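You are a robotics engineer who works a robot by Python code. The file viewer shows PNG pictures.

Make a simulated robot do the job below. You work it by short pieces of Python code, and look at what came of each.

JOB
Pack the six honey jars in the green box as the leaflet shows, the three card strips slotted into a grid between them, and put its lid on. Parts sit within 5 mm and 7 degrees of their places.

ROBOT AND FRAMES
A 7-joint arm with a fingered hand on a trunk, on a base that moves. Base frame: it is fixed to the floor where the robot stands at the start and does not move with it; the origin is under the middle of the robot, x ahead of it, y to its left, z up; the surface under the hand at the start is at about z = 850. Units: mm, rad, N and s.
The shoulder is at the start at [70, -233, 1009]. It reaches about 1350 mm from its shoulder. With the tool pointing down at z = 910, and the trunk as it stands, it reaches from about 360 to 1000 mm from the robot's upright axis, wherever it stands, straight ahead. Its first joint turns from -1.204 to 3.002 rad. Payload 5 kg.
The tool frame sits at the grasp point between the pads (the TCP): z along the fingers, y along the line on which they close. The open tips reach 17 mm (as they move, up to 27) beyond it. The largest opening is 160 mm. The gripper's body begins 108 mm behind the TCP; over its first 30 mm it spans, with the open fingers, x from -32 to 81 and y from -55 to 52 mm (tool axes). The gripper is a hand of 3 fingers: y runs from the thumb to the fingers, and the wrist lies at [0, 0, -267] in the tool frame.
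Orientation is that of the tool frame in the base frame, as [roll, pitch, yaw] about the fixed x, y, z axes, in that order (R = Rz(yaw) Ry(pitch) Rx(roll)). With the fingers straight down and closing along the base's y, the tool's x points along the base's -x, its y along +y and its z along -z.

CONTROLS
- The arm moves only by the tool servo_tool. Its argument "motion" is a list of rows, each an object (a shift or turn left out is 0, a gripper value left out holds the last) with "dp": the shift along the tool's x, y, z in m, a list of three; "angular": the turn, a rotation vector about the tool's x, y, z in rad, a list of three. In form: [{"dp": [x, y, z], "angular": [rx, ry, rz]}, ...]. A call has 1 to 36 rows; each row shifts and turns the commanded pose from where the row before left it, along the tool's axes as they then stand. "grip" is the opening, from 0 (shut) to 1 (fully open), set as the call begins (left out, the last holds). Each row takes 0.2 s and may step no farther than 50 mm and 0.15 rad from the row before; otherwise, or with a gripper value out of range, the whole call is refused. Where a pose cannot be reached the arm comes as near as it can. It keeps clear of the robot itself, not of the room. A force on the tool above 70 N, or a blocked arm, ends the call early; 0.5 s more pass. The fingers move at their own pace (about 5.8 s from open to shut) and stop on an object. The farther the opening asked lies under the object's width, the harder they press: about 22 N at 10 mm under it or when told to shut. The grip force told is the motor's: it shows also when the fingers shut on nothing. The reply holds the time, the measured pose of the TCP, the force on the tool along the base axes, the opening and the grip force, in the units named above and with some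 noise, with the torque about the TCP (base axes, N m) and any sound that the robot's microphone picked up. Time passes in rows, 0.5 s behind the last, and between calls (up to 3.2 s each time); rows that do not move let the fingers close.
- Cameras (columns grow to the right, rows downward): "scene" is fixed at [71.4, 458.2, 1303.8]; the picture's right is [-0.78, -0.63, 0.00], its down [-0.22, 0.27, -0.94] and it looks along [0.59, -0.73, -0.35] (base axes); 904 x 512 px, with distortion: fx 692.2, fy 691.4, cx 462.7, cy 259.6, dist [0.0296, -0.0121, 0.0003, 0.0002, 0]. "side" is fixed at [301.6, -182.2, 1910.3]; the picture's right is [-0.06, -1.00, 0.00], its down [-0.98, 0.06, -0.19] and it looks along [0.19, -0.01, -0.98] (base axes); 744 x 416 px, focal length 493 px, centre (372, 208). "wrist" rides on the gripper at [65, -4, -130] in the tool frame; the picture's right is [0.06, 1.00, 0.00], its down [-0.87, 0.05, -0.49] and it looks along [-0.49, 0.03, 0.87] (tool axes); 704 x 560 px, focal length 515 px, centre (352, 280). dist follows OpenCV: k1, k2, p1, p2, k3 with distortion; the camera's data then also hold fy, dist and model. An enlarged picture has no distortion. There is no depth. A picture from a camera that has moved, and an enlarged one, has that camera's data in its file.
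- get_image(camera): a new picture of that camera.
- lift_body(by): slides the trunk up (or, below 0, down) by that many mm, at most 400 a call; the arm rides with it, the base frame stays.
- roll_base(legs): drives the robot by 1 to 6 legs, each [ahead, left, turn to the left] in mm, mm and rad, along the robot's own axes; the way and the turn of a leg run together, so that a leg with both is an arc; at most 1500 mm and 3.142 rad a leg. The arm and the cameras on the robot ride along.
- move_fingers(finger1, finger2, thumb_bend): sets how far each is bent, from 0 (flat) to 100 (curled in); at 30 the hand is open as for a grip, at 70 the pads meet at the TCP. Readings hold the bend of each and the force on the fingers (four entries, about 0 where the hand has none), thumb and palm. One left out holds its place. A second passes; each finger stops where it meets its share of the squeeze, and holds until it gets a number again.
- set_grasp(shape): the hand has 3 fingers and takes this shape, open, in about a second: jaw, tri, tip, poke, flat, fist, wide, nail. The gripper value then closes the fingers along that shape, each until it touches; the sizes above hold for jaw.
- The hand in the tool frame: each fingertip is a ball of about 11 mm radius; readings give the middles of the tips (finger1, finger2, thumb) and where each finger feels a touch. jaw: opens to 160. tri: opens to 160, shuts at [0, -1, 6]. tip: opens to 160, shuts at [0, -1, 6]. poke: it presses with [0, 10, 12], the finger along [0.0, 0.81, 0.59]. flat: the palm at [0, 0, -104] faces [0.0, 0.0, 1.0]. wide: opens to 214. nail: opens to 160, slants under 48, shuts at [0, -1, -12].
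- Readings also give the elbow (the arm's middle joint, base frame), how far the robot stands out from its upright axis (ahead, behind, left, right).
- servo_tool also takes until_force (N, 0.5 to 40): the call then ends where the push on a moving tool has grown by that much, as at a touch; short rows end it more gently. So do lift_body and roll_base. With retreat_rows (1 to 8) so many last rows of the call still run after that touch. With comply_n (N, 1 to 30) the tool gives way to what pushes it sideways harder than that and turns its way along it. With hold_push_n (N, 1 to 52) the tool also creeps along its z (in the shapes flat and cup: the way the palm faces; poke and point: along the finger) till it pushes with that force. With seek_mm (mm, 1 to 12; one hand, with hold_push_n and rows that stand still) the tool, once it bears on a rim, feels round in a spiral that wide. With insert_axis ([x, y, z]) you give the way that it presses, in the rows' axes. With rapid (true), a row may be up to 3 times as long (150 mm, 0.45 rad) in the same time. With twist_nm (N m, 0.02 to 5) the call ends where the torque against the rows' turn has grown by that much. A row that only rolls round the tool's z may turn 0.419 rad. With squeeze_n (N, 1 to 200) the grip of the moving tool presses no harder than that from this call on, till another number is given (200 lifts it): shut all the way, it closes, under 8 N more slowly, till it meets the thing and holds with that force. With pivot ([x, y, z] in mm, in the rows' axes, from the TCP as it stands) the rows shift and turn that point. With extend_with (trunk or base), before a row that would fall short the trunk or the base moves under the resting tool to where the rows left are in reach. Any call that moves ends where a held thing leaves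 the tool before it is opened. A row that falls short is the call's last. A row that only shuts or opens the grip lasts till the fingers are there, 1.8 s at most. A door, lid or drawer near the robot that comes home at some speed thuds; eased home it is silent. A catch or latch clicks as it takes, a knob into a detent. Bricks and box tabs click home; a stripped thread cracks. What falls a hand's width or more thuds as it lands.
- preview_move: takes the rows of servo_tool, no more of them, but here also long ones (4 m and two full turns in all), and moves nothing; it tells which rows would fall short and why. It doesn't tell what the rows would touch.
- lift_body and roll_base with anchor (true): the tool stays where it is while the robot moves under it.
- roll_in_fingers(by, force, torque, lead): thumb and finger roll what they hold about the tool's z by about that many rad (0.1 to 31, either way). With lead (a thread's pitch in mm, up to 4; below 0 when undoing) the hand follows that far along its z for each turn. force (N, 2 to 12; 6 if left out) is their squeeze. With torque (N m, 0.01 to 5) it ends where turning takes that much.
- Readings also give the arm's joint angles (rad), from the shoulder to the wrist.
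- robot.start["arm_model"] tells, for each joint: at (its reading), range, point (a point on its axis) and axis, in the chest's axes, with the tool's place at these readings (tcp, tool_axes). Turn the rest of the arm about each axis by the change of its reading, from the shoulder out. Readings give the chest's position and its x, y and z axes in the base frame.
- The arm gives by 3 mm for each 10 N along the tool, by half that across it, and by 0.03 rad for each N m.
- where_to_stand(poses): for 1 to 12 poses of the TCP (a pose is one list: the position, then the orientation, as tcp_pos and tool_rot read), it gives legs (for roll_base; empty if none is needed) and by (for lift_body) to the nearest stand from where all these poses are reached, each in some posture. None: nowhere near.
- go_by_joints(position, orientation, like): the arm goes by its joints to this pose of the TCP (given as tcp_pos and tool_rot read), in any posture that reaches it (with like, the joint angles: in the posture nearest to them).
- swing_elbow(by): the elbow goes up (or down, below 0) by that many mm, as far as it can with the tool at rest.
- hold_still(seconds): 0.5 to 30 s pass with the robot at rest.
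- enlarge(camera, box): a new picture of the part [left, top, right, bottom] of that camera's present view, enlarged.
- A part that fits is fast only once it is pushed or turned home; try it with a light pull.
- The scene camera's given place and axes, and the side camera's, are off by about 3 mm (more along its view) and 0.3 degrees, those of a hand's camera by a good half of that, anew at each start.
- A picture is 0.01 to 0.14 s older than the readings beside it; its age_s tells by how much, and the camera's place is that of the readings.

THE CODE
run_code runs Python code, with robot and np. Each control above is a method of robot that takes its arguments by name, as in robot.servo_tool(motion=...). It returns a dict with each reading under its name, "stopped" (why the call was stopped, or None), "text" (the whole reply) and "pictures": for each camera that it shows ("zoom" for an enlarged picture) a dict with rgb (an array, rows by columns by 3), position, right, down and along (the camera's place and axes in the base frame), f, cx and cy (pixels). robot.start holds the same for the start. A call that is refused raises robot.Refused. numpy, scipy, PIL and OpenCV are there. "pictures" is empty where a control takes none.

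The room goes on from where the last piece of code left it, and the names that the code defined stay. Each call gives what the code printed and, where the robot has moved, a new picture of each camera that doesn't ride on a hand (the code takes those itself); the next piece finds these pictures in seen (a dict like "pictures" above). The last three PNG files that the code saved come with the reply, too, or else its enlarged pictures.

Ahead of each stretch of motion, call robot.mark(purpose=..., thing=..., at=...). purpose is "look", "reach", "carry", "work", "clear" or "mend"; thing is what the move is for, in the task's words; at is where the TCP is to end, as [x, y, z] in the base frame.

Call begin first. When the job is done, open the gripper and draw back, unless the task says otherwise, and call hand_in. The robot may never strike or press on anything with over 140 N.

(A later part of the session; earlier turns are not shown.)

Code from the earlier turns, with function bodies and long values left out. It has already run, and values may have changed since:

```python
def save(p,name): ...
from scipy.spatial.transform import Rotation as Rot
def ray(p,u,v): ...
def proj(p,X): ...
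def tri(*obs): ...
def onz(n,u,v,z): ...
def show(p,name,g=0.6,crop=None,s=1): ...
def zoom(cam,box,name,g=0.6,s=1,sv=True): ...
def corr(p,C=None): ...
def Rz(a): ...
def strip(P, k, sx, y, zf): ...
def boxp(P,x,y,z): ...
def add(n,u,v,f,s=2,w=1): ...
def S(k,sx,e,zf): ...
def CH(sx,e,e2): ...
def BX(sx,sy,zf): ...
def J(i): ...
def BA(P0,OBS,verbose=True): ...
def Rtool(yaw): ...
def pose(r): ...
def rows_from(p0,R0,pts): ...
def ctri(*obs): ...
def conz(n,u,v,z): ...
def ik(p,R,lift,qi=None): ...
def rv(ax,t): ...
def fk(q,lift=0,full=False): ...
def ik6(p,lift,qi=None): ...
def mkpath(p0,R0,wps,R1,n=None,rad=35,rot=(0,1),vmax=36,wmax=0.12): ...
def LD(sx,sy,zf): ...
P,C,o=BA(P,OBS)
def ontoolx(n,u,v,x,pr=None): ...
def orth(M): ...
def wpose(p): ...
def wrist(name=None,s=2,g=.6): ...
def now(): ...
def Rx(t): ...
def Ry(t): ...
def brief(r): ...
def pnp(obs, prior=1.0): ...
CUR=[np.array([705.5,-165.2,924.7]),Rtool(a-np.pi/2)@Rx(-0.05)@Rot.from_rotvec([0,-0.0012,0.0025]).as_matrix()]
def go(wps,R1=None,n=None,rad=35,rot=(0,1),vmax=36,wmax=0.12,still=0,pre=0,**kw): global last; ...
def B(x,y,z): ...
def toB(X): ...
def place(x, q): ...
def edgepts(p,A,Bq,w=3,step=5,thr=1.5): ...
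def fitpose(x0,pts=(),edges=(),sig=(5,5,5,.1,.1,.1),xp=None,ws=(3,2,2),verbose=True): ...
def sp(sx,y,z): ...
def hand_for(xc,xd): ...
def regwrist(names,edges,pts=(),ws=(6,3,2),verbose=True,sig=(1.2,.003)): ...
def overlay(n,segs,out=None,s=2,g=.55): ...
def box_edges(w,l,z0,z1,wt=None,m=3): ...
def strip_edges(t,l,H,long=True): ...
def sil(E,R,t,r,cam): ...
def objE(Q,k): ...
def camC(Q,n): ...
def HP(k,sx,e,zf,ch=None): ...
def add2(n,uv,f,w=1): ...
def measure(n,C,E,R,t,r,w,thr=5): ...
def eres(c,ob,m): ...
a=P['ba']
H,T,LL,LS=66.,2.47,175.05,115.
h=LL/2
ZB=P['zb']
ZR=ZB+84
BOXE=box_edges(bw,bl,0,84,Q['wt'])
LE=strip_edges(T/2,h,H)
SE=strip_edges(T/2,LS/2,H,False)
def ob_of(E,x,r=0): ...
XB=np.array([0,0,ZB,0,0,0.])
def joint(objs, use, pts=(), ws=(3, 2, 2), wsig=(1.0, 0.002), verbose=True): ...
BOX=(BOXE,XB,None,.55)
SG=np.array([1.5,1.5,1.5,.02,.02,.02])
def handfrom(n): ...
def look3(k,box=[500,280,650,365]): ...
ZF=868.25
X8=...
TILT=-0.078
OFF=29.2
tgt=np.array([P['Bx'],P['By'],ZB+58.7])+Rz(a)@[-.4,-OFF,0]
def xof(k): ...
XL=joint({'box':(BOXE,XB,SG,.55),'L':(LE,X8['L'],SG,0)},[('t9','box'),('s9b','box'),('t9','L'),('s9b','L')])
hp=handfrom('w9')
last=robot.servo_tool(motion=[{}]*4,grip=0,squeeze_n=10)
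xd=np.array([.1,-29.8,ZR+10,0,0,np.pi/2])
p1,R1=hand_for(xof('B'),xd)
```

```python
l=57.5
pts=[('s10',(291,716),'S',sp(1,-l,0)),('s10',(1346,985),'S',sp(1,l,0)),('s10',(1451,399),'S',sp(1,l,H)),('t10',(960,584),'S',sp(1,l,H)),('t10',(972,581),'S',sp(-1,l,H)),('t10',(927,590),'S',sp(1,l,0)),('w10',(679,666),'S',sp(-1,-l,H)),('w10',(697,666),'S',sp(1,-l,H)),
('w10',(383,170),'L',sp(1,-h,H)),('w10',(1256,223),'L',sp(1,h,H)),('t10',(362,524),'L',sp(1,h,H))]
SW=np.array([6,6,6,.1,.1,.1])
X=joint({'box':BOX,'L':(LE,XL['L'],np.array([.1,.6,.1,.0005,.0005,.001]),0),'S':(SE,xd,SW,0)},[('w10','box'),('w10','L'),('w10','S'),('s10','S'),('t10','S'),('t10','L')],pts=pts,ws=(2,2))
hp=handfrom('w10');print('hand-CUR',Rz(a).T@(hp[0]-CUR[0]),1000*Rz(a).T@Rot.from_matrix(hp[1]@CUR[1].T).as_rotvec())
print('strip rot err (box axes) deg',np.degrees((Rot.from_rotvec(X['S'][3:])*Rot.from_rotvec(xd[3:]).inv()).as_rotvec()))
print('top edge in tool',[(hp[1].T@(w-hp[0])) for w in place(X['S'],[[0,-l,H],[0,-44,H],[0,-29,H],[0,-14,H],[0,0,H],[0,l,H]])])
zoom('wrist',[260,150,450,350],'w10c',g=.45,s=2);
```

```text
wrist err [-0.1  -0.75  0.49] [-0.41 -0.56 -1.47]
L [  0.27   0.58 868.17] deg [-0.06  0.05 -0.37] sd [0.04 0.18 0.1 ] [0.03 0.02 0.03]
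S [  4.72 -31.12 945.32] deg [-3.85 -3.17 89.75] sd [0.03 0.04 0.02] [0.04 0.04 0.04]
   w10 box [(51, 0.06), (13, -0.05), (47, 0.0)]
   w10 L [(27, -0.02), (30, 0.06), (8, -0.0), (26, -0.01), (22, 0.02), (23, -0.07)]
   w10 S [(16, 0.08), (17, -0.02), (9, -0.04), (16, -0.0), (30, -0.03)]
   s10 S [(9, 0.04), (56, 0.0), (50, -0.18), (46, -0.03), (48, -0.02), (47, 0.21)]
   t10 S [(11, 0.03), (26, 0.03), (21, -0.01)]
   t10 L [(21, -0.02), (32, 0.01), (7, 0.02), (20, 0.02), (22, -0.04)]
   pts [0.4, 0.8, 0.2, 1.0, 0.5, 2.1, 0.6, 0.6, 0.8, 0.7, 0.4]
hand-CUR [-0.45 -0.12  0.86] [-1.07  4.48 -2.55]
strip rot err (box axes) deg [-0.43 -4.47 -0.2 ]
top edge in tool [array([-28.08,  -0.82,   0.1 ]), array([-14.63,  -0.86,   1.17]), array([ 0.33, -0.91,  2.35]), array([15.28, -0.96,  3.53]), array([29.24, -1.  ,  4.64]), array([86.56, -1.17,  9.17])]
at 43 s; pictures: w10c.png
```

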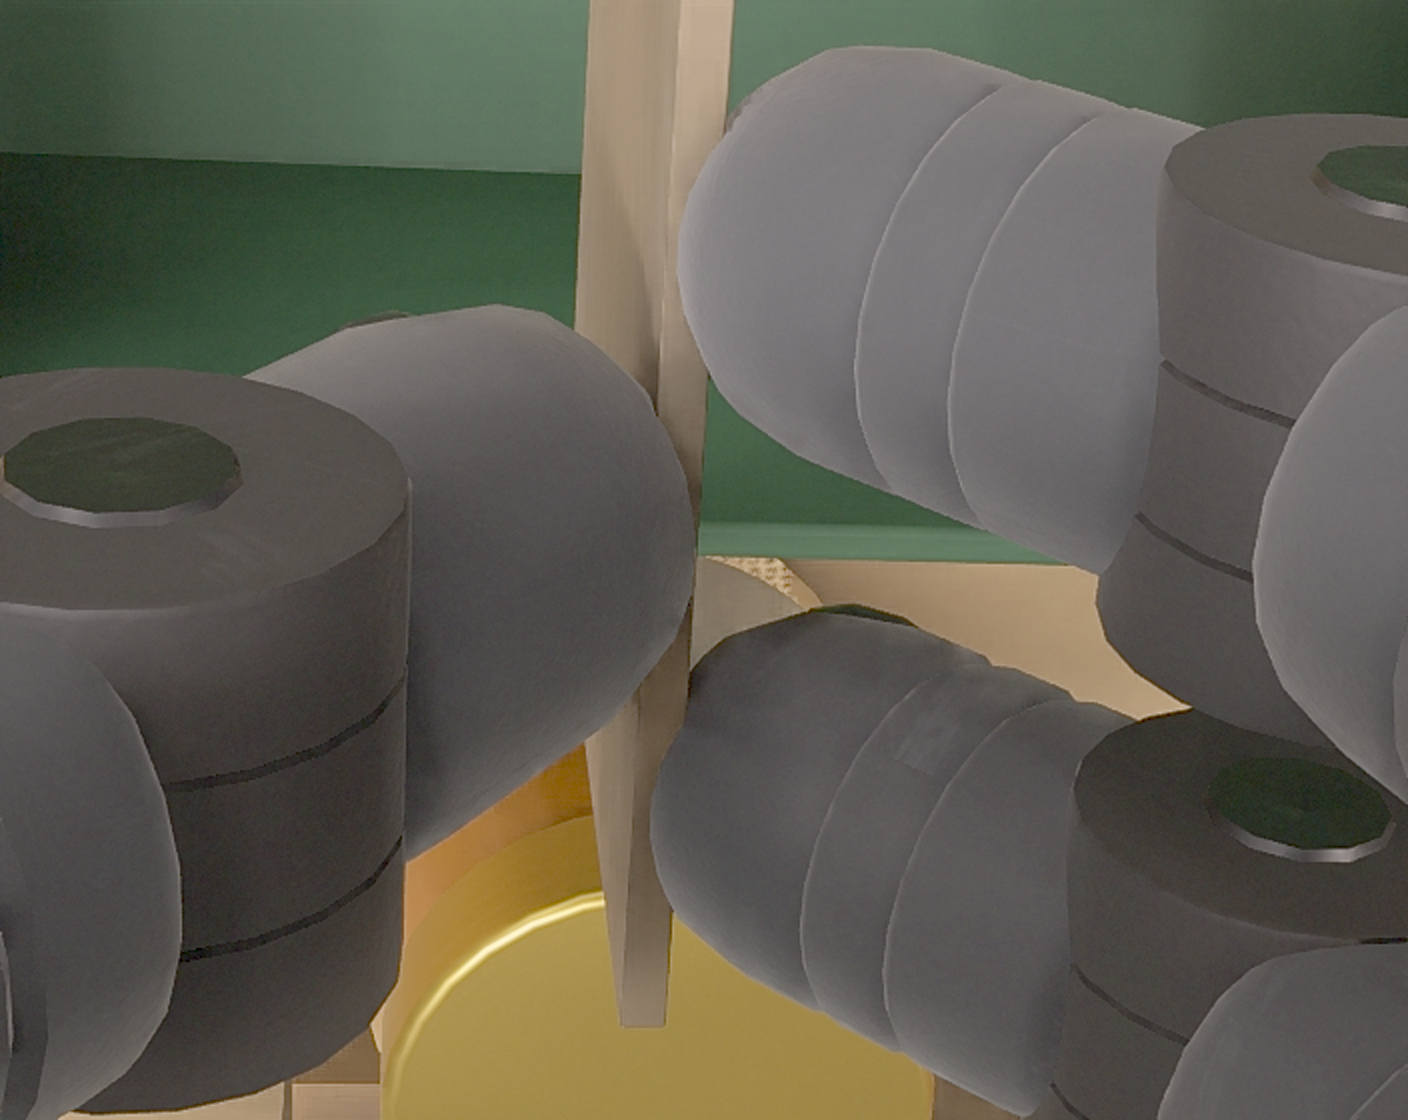

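```python
XL['L']=X['L'];CUR[:]=hp
inh0=[(hp[1].T@(w-hp[0])) for w in place(X['S'],[[0,-l,H],[0,l,H],[0,0,0]])]
xd=np.array([.05,-29.45,ZR+2.5,0,0,np.pi/2])
p1,R1=hand_for(X['S'],xd)
robot.mark(purpose='mend',thing='first short card strip',at=p1.tolist())
go([p1],R1,n=6)
def lookS(k,xd,sbox=[515,235,665,320],extra={},ws=(6,4,2,2),pts=(),sv=True):
    w,s,t='w%d'%k,'s%d'%k,'t%d'%k
    wrist(w);zoom('scene',sbox,s,s=2);zoom('side',[332,182,456,278],t,s=2,sv=sv)
    ob={'box':BOX,'L':(LE,XL['L'],np.array([.1,.1,.1,.0005,.001,.001]),0),'S':(SE,xd,SW/2,0)};ob.update(extra)
    X=joint(ob,[(w,'box'),(w,'L'),(w,'S'),(s,'S'),(t,'S'),(t,'L')]+[(w,k) for k in extra],pts=pts,ws=ws)
    hp=handfrom(w);print('hand-CUR',Rz(a).T@(hp[0]-CUR[0]),1000*Rz(a).T@Rot.from_matrix(hp[1]@CUR[1].T).as_rotvec())
    print('strip err',X['S'][:3]-xd[:3],'deg',np.degrees((Rot.from_rotvec(X['S'][3:])*Rot.from_rotvec(xd[3:]).inv()).as_rotvec()))
    print('in tool',[(hp[1].T@(q-hp[0])) for q in place(X['S'],[[0,-l,H],[0,l,H],[0,0,0]])])
    return X,hp
print('before',inh0)
X,hp=lookS(11,xd)
```

```text
6 rows
{'stopped': None, 't': 44.0, 'tcp_pos': [479.1, -250.9, 1019.0], 'tool_rot': [3.056, -0.078, -2.899], 'ft_force': [0.2, 0.3, -1.1], 'moment': [0.0, 0.01, 0.02], 'width': 0.5, 'finger_force': 10.4, 'bend': [71.0, 71.0, 69.0], 'finger forces': [3.9, 3.9, 0.0, 0.0, 7.9, 0.0], 'fingertips': [[15.0, 8.3, 6.2], [-15.3, 9.1, 5.5], [-0.1, -11.6, 4.5]], 'touch': [[14.3, -0.7, 6.5], [-15.1, -0.1, 5.8], [-0.2, -1.7, 4.9]], 'joint angles': [-0.112, 2.302, -0.131, 2.068, -0.97, 0.616, 0.726]}
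  read-tgt [ 0.84  0.61 -0.16] [-3.52 -1.36  4.87]  cam-tgt [0.61 0.96 1.93] [-2.21 -0.39  4.37]
before [array([-28.08,  -0.82,   0.1 ]), array([86.56, -1.17,  9.17]), array([24.03, -6.42, 70.21])]
wrist err [ 1.6   0.67 -6.11] [-2.42 -8.01 -3.3 ]
L [  0.29   0.63 868.19] deg [-0.06  0.1  -0.34] sd [0.04 0.1  0.1 ] [0.03 0.04 0.03]
S [  0.07 -28.78 951.21] deg [-0.71  0.4  89.77] sd [0.03 0.06 0.03] [0.05 0.05 0.05]
   w11 box [(50, -0.13), (15, 1.2), (48, 0.15)]
   w11 L [(23, -0.05), (21, -0.07), (8, 0.31), (24, -0.18), (20, -0.18), (22, -0.26)]
   w11 S [(17, 0.11), (18, -0.05), (14, 0.11), (29, -0.09)]
   s11 S [(7, -1.33), (56, -1.11), (56, -0.24), (46, 0.37), (49, 1.26), (48, 0.26)]
   t11 S [(11, 0.47), (26, 0.53), (8, -1.75), (22, -1.64)]
   t11 L [(24, 0.08), (30, 0.03), (11, 0.21), (20, 0.16), (22, 0.07)]
hand-CUR [-0.84  0.59  7.9 ] [-6.65 -2.88 -5.18]
strip err [0.02 0.67 0.43] deg [-0.71 -0.2  -0.23]
in tool [array([-29.26,  -0.55,   7.43]), array([85.37, -1.03, 16.56]), array([22.81, -6.58, 77.53])]
at 44 s; pictures: scene, side, w11.png, s11.png, t11.png
```

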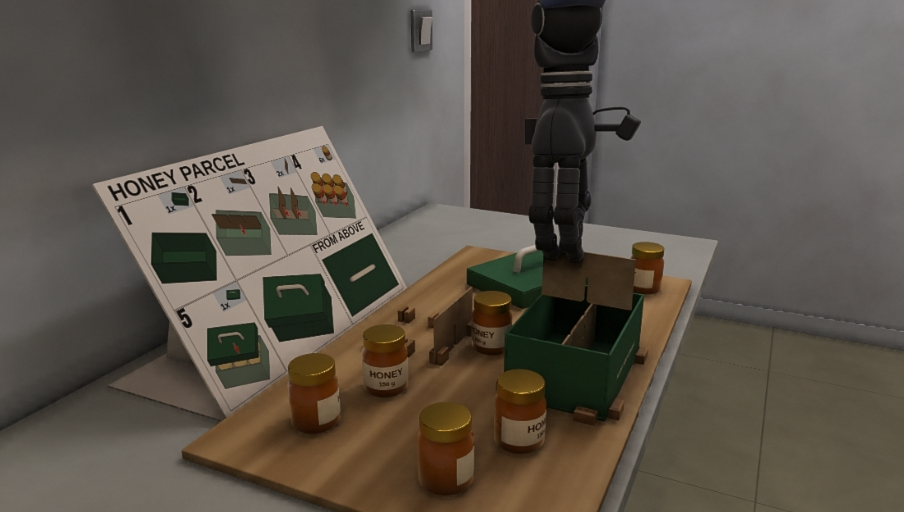

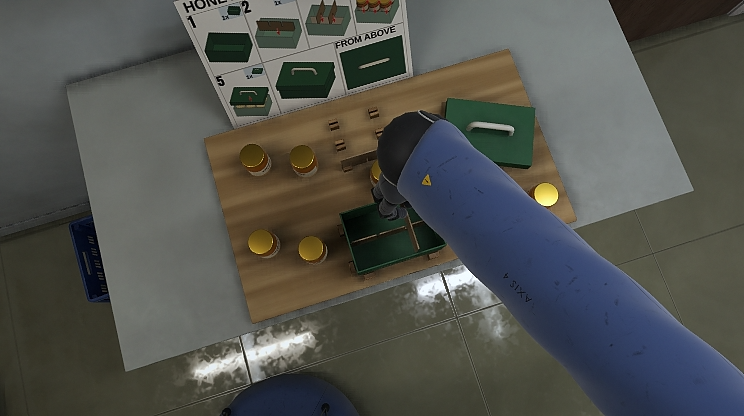

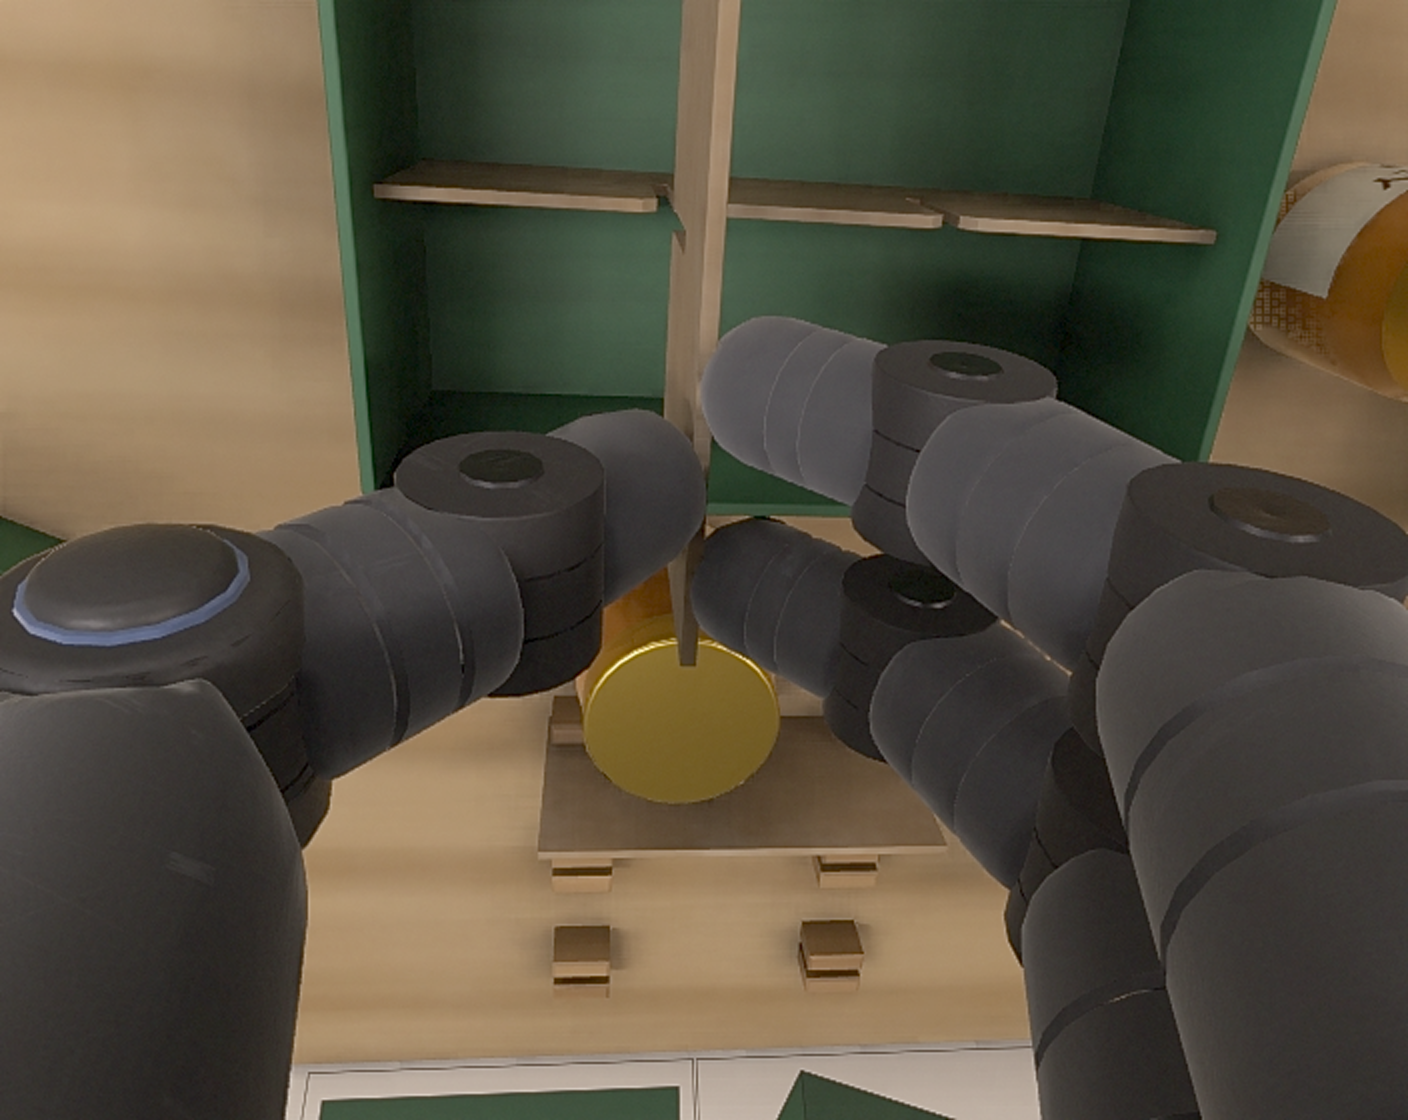

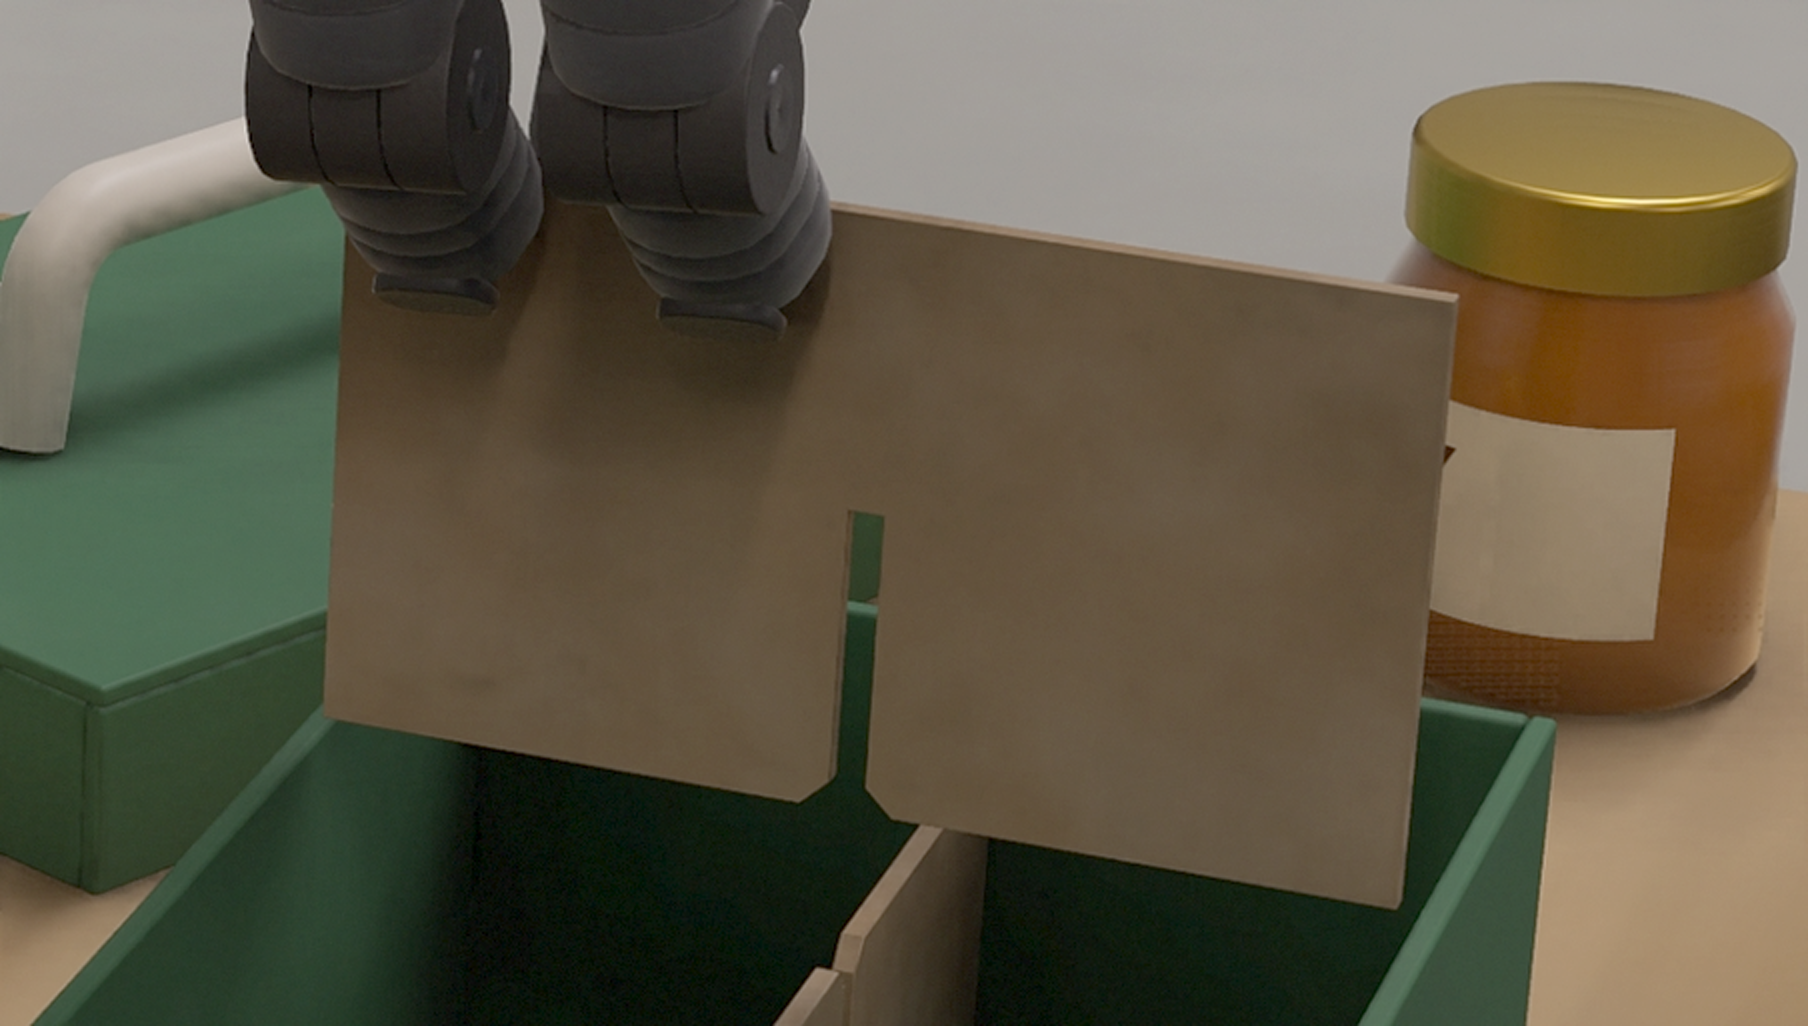

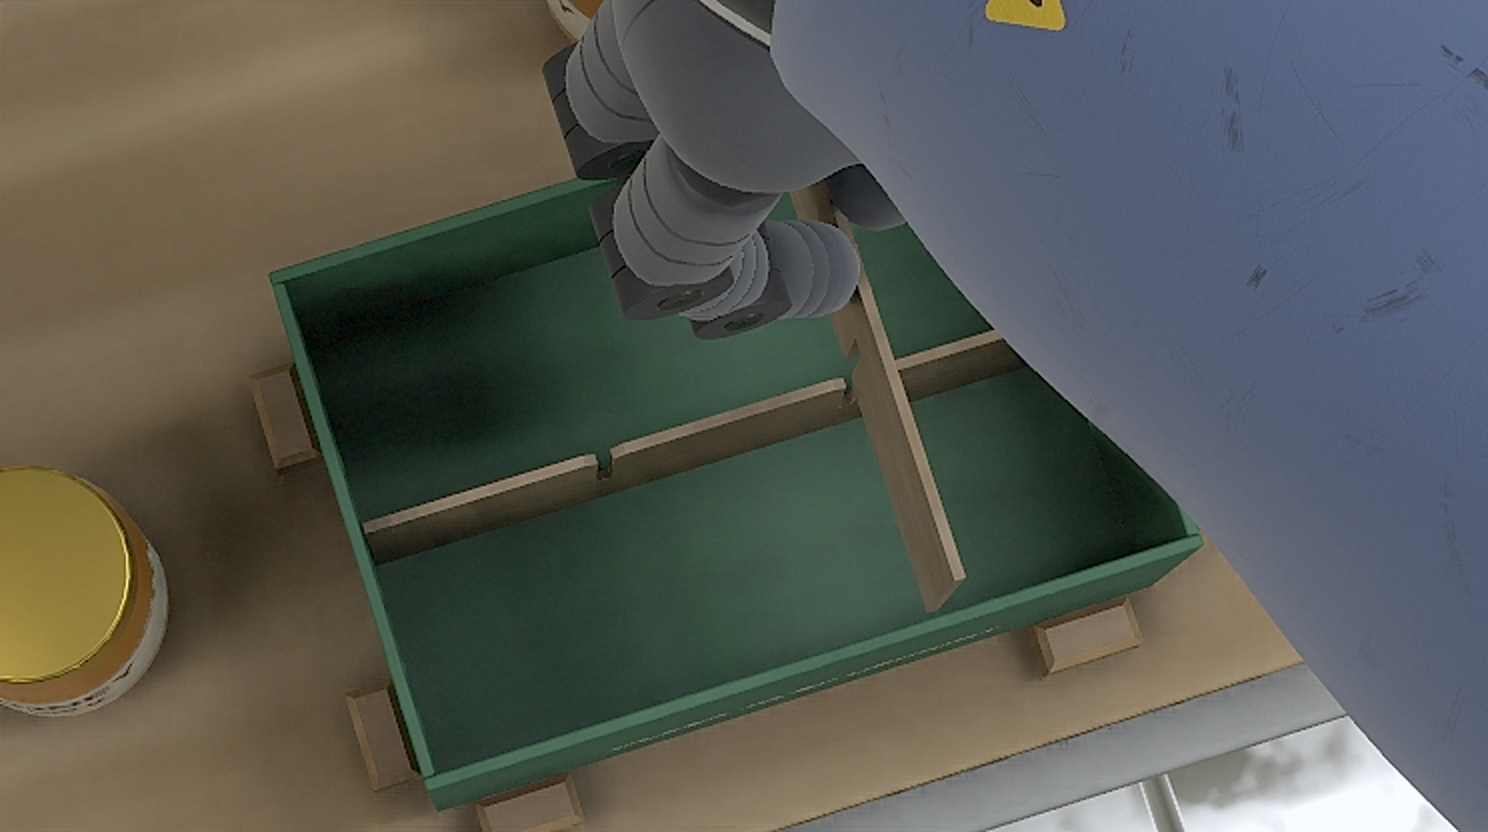

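```python
def fitS(k,xd,pts,extra={},ws=(2,2),side=True):
    w,s,t='w%d'%k,'s%d'%k,'t%d'%k
    ob={'box':BOX,'L':(LE,XL['L'],np.array([.1,.1,.1,.0005,.001,.001]),0),'S':(SE,xd,SW/2,0)};ob.update(extra)
    X=joint(ob,[(w,'box'),(w,'L'),(w,'S'),(s,'S')]+([(t,'S'),(t,'L')] if side else [])+[(w,k) for k in extra if k not in('L','box')],pts=pts,ws=ws)
    hp=handfrom(w);print('hand-CUR',Rz(a).T@(hp[0]-CUR[0]),1000*Rz(a).T@Rot.from_matrix(hp[1]@CUR[1].T).as_rotvec())
    print('strip err',X['S'][:3]-xd[:3],'deg',np.degrees((Rot.from_rotvec(X['S'][3:])*Rot.from_rotvec(xd[3:]).inv()).as_rotvec()))
    print('in tool',[(hp[1].T@(q-hp[0])) for q in place(X['S'],[[0,-l,H],[0,l,H],[0,0,0]])])
    return X,hp
pts=[('s11',(324,717),'S',sp(1,-l,0)),('s11',(1396,909),'S',sp(1,l,0)),('s11',(1454,303),'S',sp(1,l,H)),('t11',(954,579),'S',sp(1,l,H)),('t11',(966,576),'S',sp(-1,l,H)),('t11',(926,612),'S',sp(1,l,0)),('w11',(679,666),'S',sp(-1,-l,H)),('w11',(697,666),'S',sp(1,-l,H)),
('w11',(374,197),'L',sp(1,-h,H)),('w11',(1215,244),'L',sp(1,h,H))]
X,hp=fitS(11,xd,pts)
```

```text
wrist err [ 0.68 -1.31  0.66] [-0.64 -1.68 -0.82]
L [  0.26   0.57 868.18] deg [-0.06  0.05 -0.37] sd [0.04 0.09 0.1 ] [0.03 0.04 0.03]
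S [ -0.12 -28.03 951.73] deg [ 0.04 -0.05 89.76] sd [0.03 0.04 0.02] [0.04 0.04 0.04]
   w11 box [(52, 0.29), (13, -0.18), (44, 0.08)]
   w11 L [(24, 0.01), (23, 0.06), (10, -0.05), (25, 0.01), (20, 0.05), (22, 0.02)]
   w11 S [(16, 0.22), (18, 0.17), (9, -0.1), (15, -0.03), (30, -0.06)]
   s11 S [(7, 0.1), (55, 0.06), (55, -0.16), (46, -0.06), (48, -0.08), (48, 0.13)]
   t11 S [(11, -0.06), (26, 0.05), (8, -0.25), (22, -0.15)]
   t11 L [(24, -0.02), (30, 0.02), (11, -0.04), (20, -0.03), (22, -0.05)]
   pts [0.5, 0.3, 0.2, 1.5, 1.2, 1.2, 0.4, 0.5, 0.8, 0.4]
hand-CUR [-0.02  1.27  0.86] [ 0.02 -0.77 -4.58]
strip err [-0.17  1.42  0.95] deg [ 0.06 -0.   -0.24]
in tool [array([-27.93,  -0.85,   0.04]), array([86.72, -1.23,  9.02]), array([24.24, -6.39, 70.11])]
at 44 s; pictures: none, as the robot has not moved
```

```python
CUR[:]=hp
def inhand(xs,hp):
    Rs=Rz(a)@Rot.from_rotvec(xs[3:]).as_matrix();return hp[1].T@(B(*xs[:3])-hp[0]),hp[1].T@Rs
xd=np.array([.05,-29.45,ZF+H+2,0,0,np.pi/2])
p1,R1=hand_for(X['S'],xd)
robot.mark(purpose='carry',thing='first short card strip',at=(p1-[0,0,68]).tolist())
go([p1],R1,vmax=3,until_force=2.5)
def snap(k,sbox=[515,245,665,330],side=True):
    wrist('w%d'%k);zoom('scene',sbox,'s%d'%k,s=2);zoom('side',[332,182,456,278],'t%d'%k,s=2,sv=side)
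snap(12)
X,hp=fitS(12,xd,[('w12',(679,666),'S',sp(-1,-l,H)),('w12',(697,666),'S',sp(1,-l,H))],ws=(3,3,2,2))
```

```text
7 rows
{'stopped': None, 't': 45.8, 'tcp_pos': [478.8, -253.6, 1003.8], 'tool_rot': [3.056, -0.081, -2.89], 'ft_force': [1.1, -0.6, -0.2], 'moment': [-0.02, 0.0, -0.01], 'width': 0.5, 'finger_force': 10.4, 'bend': [71.0, 71.0, 69.0], 'finger forces': [4.0, 4.0, 0.1, 0.0, 7.9, 0.1], 'fingertips': [[15.0, 8.3, 6.2], [-15.3, 9.1, 5.5], [-0.1, -11.6, 4.5]], 'touch': [[14.7, -0.1, 6.1], [-15.5, -0.5, 5.0], [-0.2, -1.6, 5.0]], 'joint angles': [-0.131, 2.286, -0.134, 2.068, -0.96, 0.592, 0.717]}
  read-tgt [ 0.41 -2.16 -0.74] [-3.78  3.14 -4.18]  cam-tgt [ 1.98 -1.01 -0.24] [-4.34 -0.43 -4.63]
wrist err [ 0.92 -0.83 -0.23] [ 1.65 -2.13 -1.46]
L [  0.28   0.58 868.17] deg [-0.06  0.05 -0.37] sd [0.04 0.1  0.1 ] [0.03 0.04 0.03]
S [  0.71 -30.37 935.86] deg [ 0.22  0.01 90.33] sd [0.03 0.04 0.02] [0.04 0.04 0.04]
   w12 box [(53, 0.2), (41, 0.13)]
   w12 L [(26, -0.06), (25, 0.01), (8, -0.03), (27, -0.01), (23, 0.04), (24, 0.0)]
   w12 S [(16, 0.21), (18, 0.16), (8, -0.13), (13, -0.06), (30, -0.05)]
   s12 S [(7, 0.08), (44, -0.01), (49, -0.14), (46, -0.06), (46, 0.03), (46, 0.17)]
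   t12 S [(11, -0.03), (26, 0.05), (8, -0.2), (22, -0.25)]
   t12 L [(25, 0.02), (32, 0.02), (13, 0.03), (20, -0.01), (22, -0.04)]
   pts [0.7, 0.8]
hand-CUR [ 0.57 -0.9  -0.42] [2.05 0.66 4.79]
strip err [ 0.66 -0.92 -0.39] deg [0.13 0.15 0.33]
in tool [array([-28.19,  -0.84,   0.11]), array([86.47, -1.31,  8.87]), array([24.11, -6.41, 70.08])]
at 46 s; pictures: scene, side, w12.png, s12.png, t12.png
```

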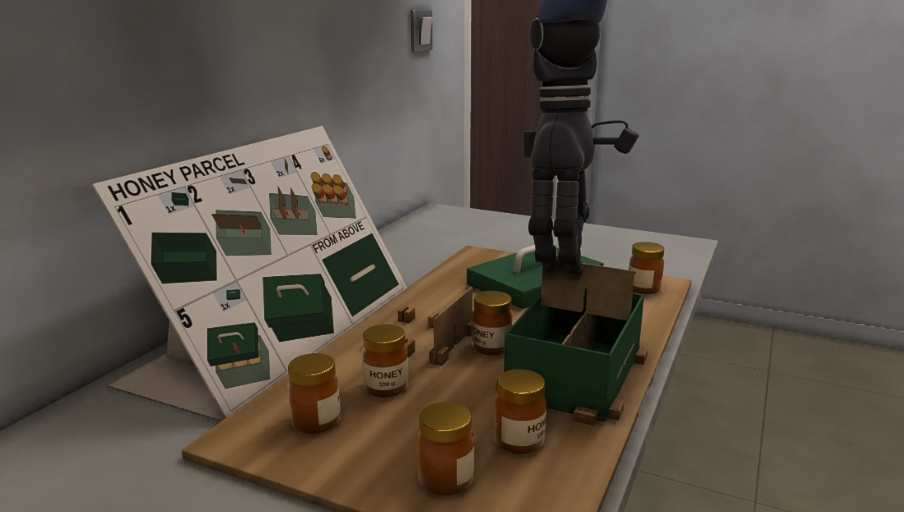

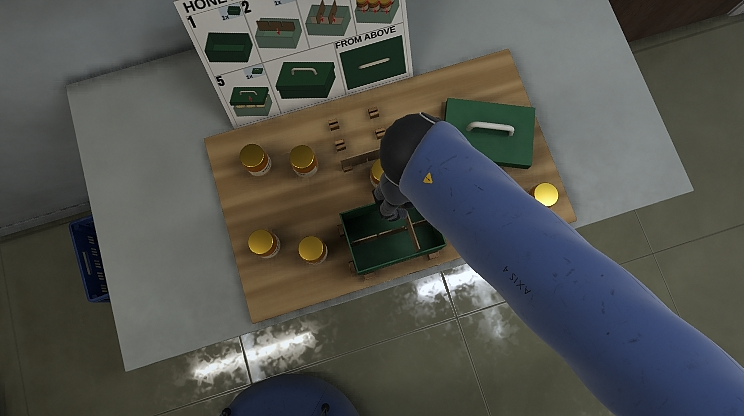

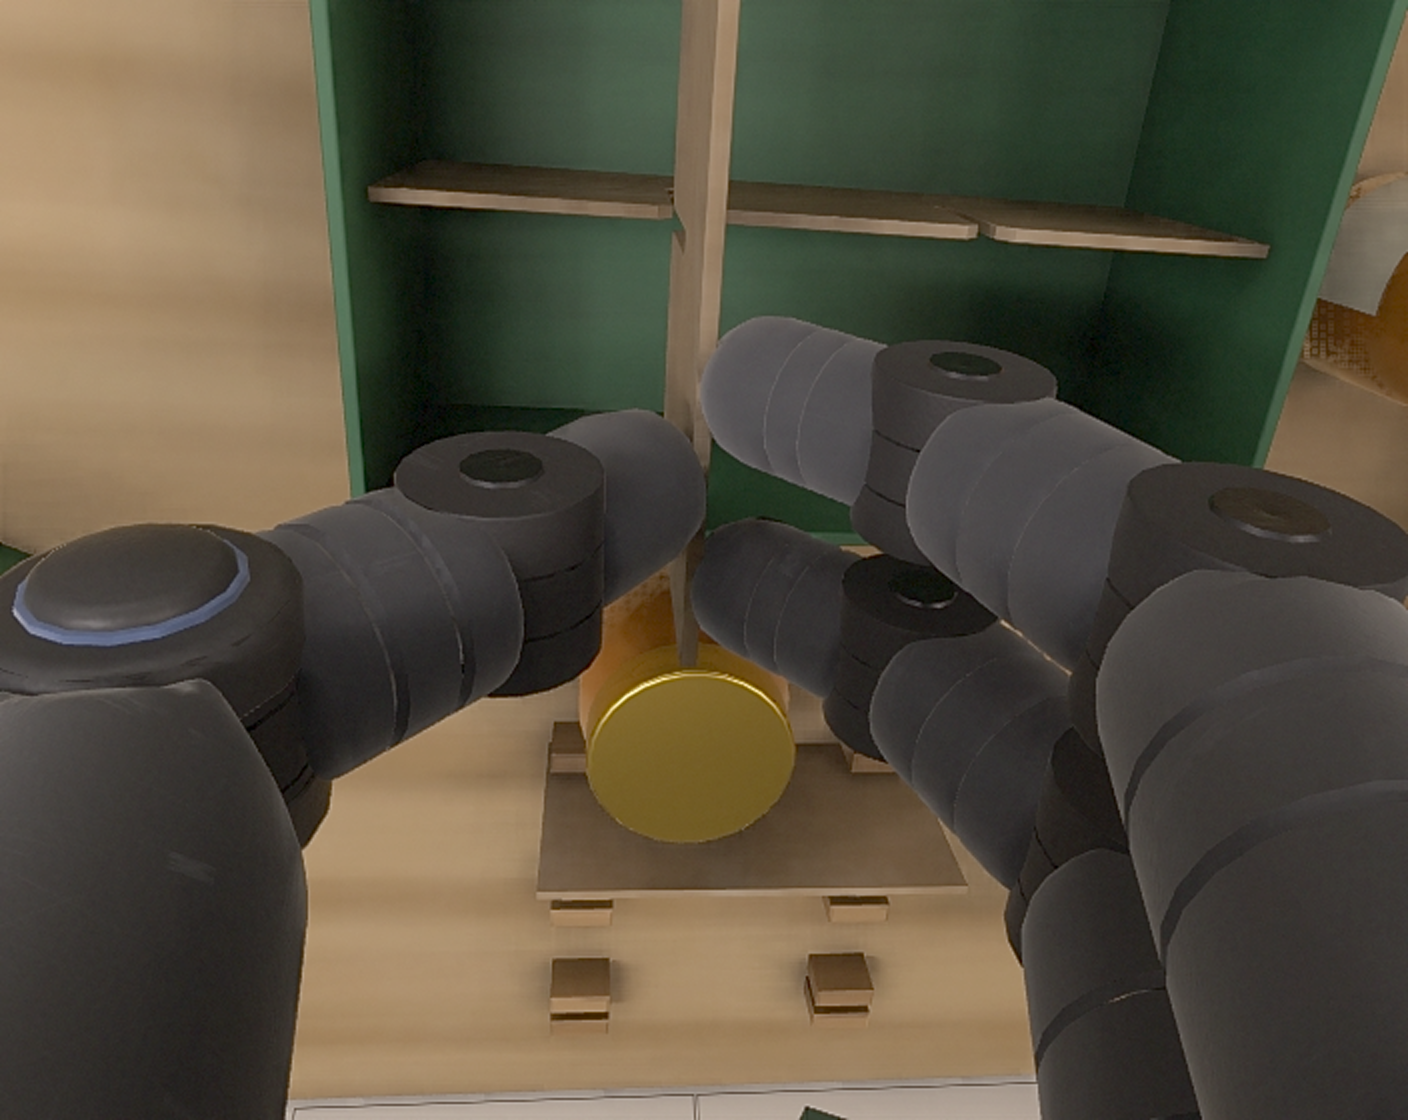

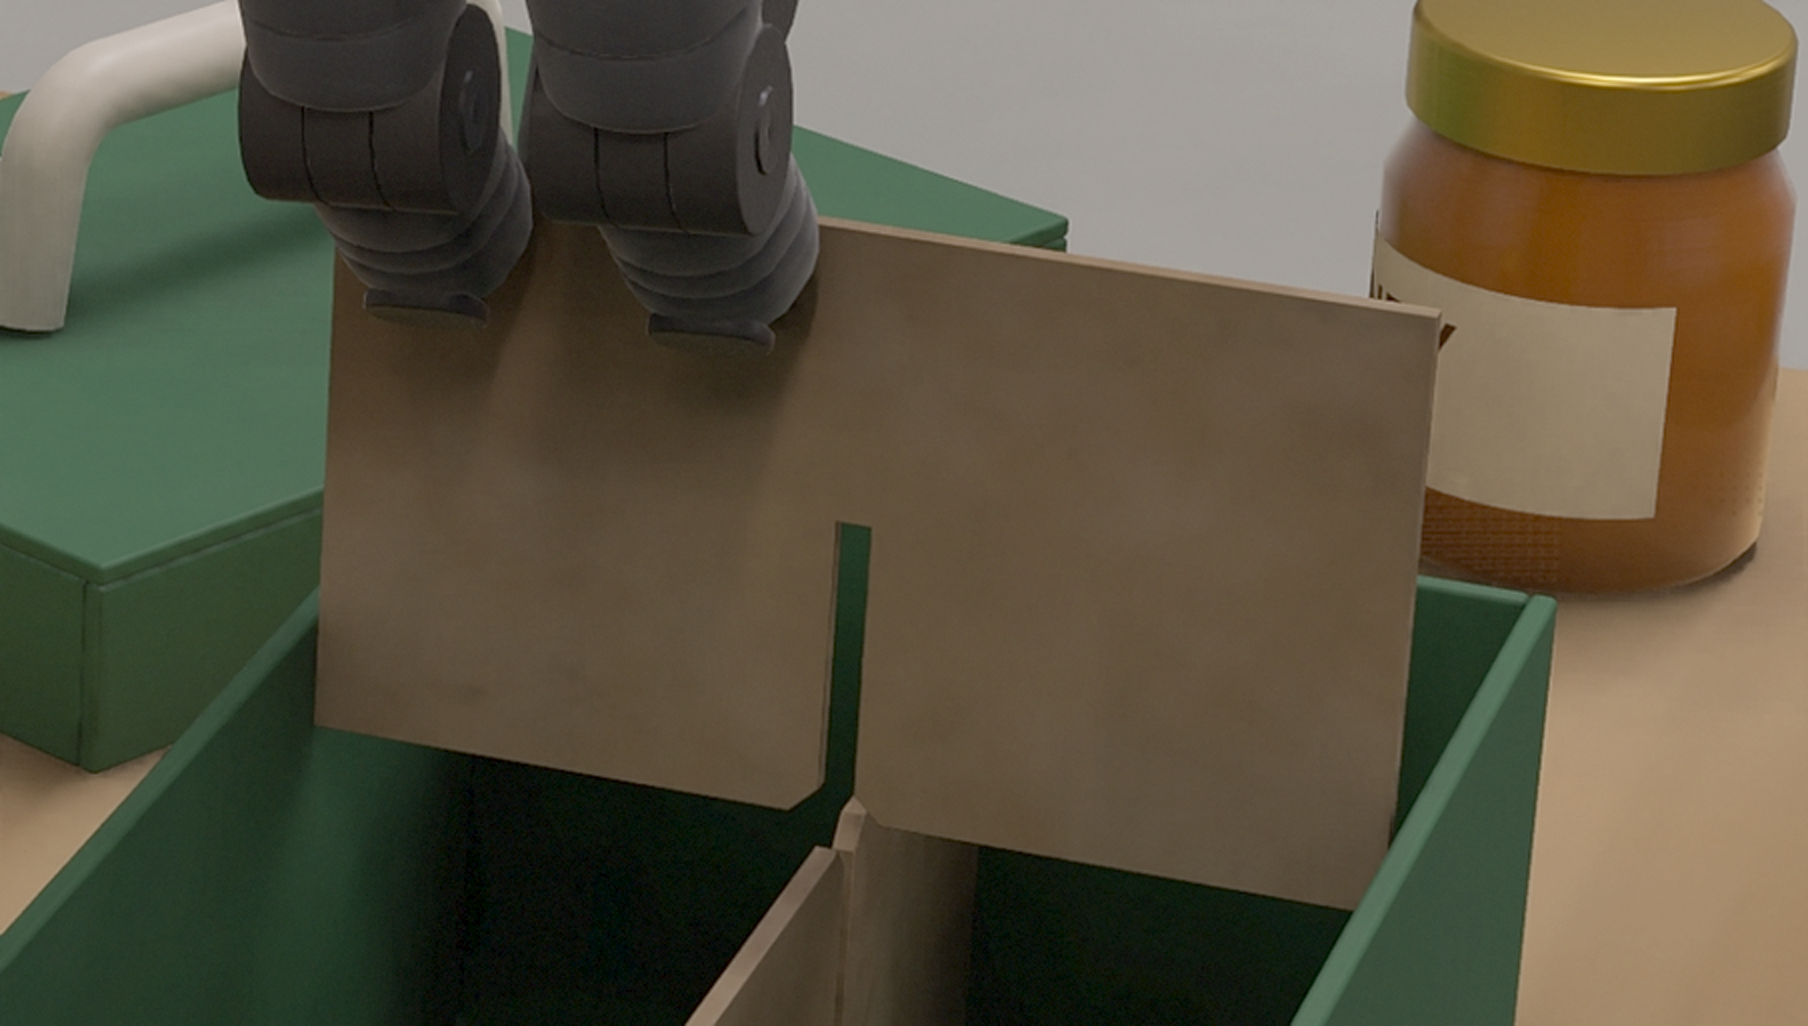

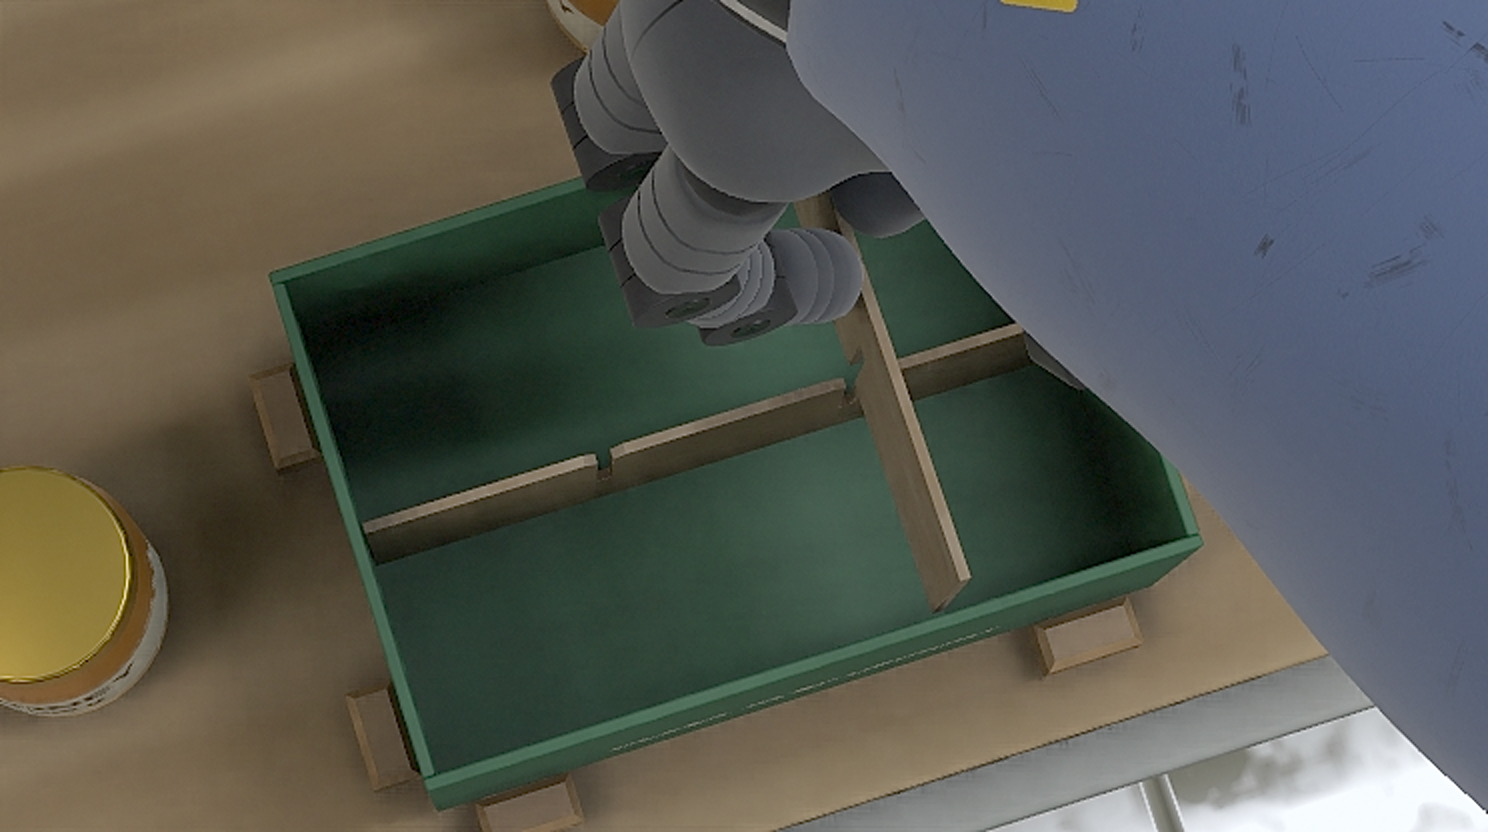

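```python
CUR[:]=hp
d=Rz(a)@[-.55,.65,0]
p1=CUR[0]+d+[0,0,-4];p2=CUR[0]+d+[0,0,ZF-.7-X['S'][2]]
robot.mark(purpose='carry',thing='first short card strip',at=p2.tolist())
go([p1,p2],rad=1,vmax=4,until_force=3)
snap(13,[505,275,655,360])
xd[2]=ZF
X,hp=fitS(13,xd,[],ws=(3,3,2,2),extra={'L':(LE,XL['L'],SG,0)})
```

```text
22 rows
{'stopped': "stopped in row 22: the force on the tool changed by as much as was asked; the commanded pose now lies on the row's line, as far along as the tool got", 't': 50.8, 'tcp_pos': [479.3, -249.9, 936.1], 'tool_rot': [3.056, -0.079, -2.892], 'ft_force': [-0.6, -1.3, 1.9], 'moment': [0.0, 0.04, 0.01], 'width': 1.0, 'finger_force': 9.8, 'bend': [71.0, 71.0, 69.0], 'finger forces': [4.8, 4.0, 0.0, 0.0, 8.8, 0.0], 'fingertips': [[15.3, 8.2, 6.3], [-15.3, 9.1, 5.5], [-0.1, -11.6, 4.5]], 'touch': [[14.7, 0.0, 4.9], [-14.8, 0.7, 5.0], [0.0, -1.2, 5.6]], 'joint angles': [-0.22, 2.232, -0.136, 2.084, -0.909, 0.485, 0.74], 'stopped in row 22': "the force on the tool changed by as much as was asked; the commanded pose now lies on the row's line, as far along as the tool got"}
  read-tgt [0.82 1.77 0.29] [-2.27 -0.08  2.5 ]  cam-tgt [1.25 0.65 1.18] [-3.41 -1.16  1.19]
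STOPPED stopped in row 22: the force on the tool changed by as much as was asked; the commanded pose now lies on the row's line, as far along as the tool got [ 479.67 -248.47  936.42]
wrist err [ 0.36 -1.05 -0.49] [ 1.39  0.27 -2.86]
L [ -0.39   0.24 868.78] deg [ 0.06  0.06 -0.48] sd [0.08 0.17 0.48] [0.3  0.06 0.05]
S [ -0.78 -29.38 867.88] deg [ 1.02  0.16 91.86] sd [0.06 0.07 0.04] [0.07 0.08 0.06]
   w13 box [(40, -0.22), (29, 0.33)]
   w13 L [(33, -0.15), (39, 0.03), (9, 0.02), (10, -0.04), (41, -0.1), (35, -0.01), (20, -0.02)]
   w13 S [(12, 0.09), (16, -0.1), (13, -0.02), (30, -0.19)]
   s13 S [(7, -0.04), (52, -0.01), (24, -0.0)]
   t13 S [(10, 0.19), (24, 0.3), (18, 0.07)]
   t13 L [(17, 0.23), (32, 0.03), (11, 0.2), (20, 0.07), (22, -0.04)]
hand-CUR [-1.92 -2.19  0.53] [2.26 0.05 1.27]
strip err [-0.83  0.07 -0.37] deg [0.55 0.75 1.86]
in tool [array([-28.03,  -0.22,   1.6 ]), array([86.68, -3.51,  8.93]), array([24.99, -6.88, 70.93])]
at 51 s; pictures: scene, side, w13.png, s13.png, t13.png
```

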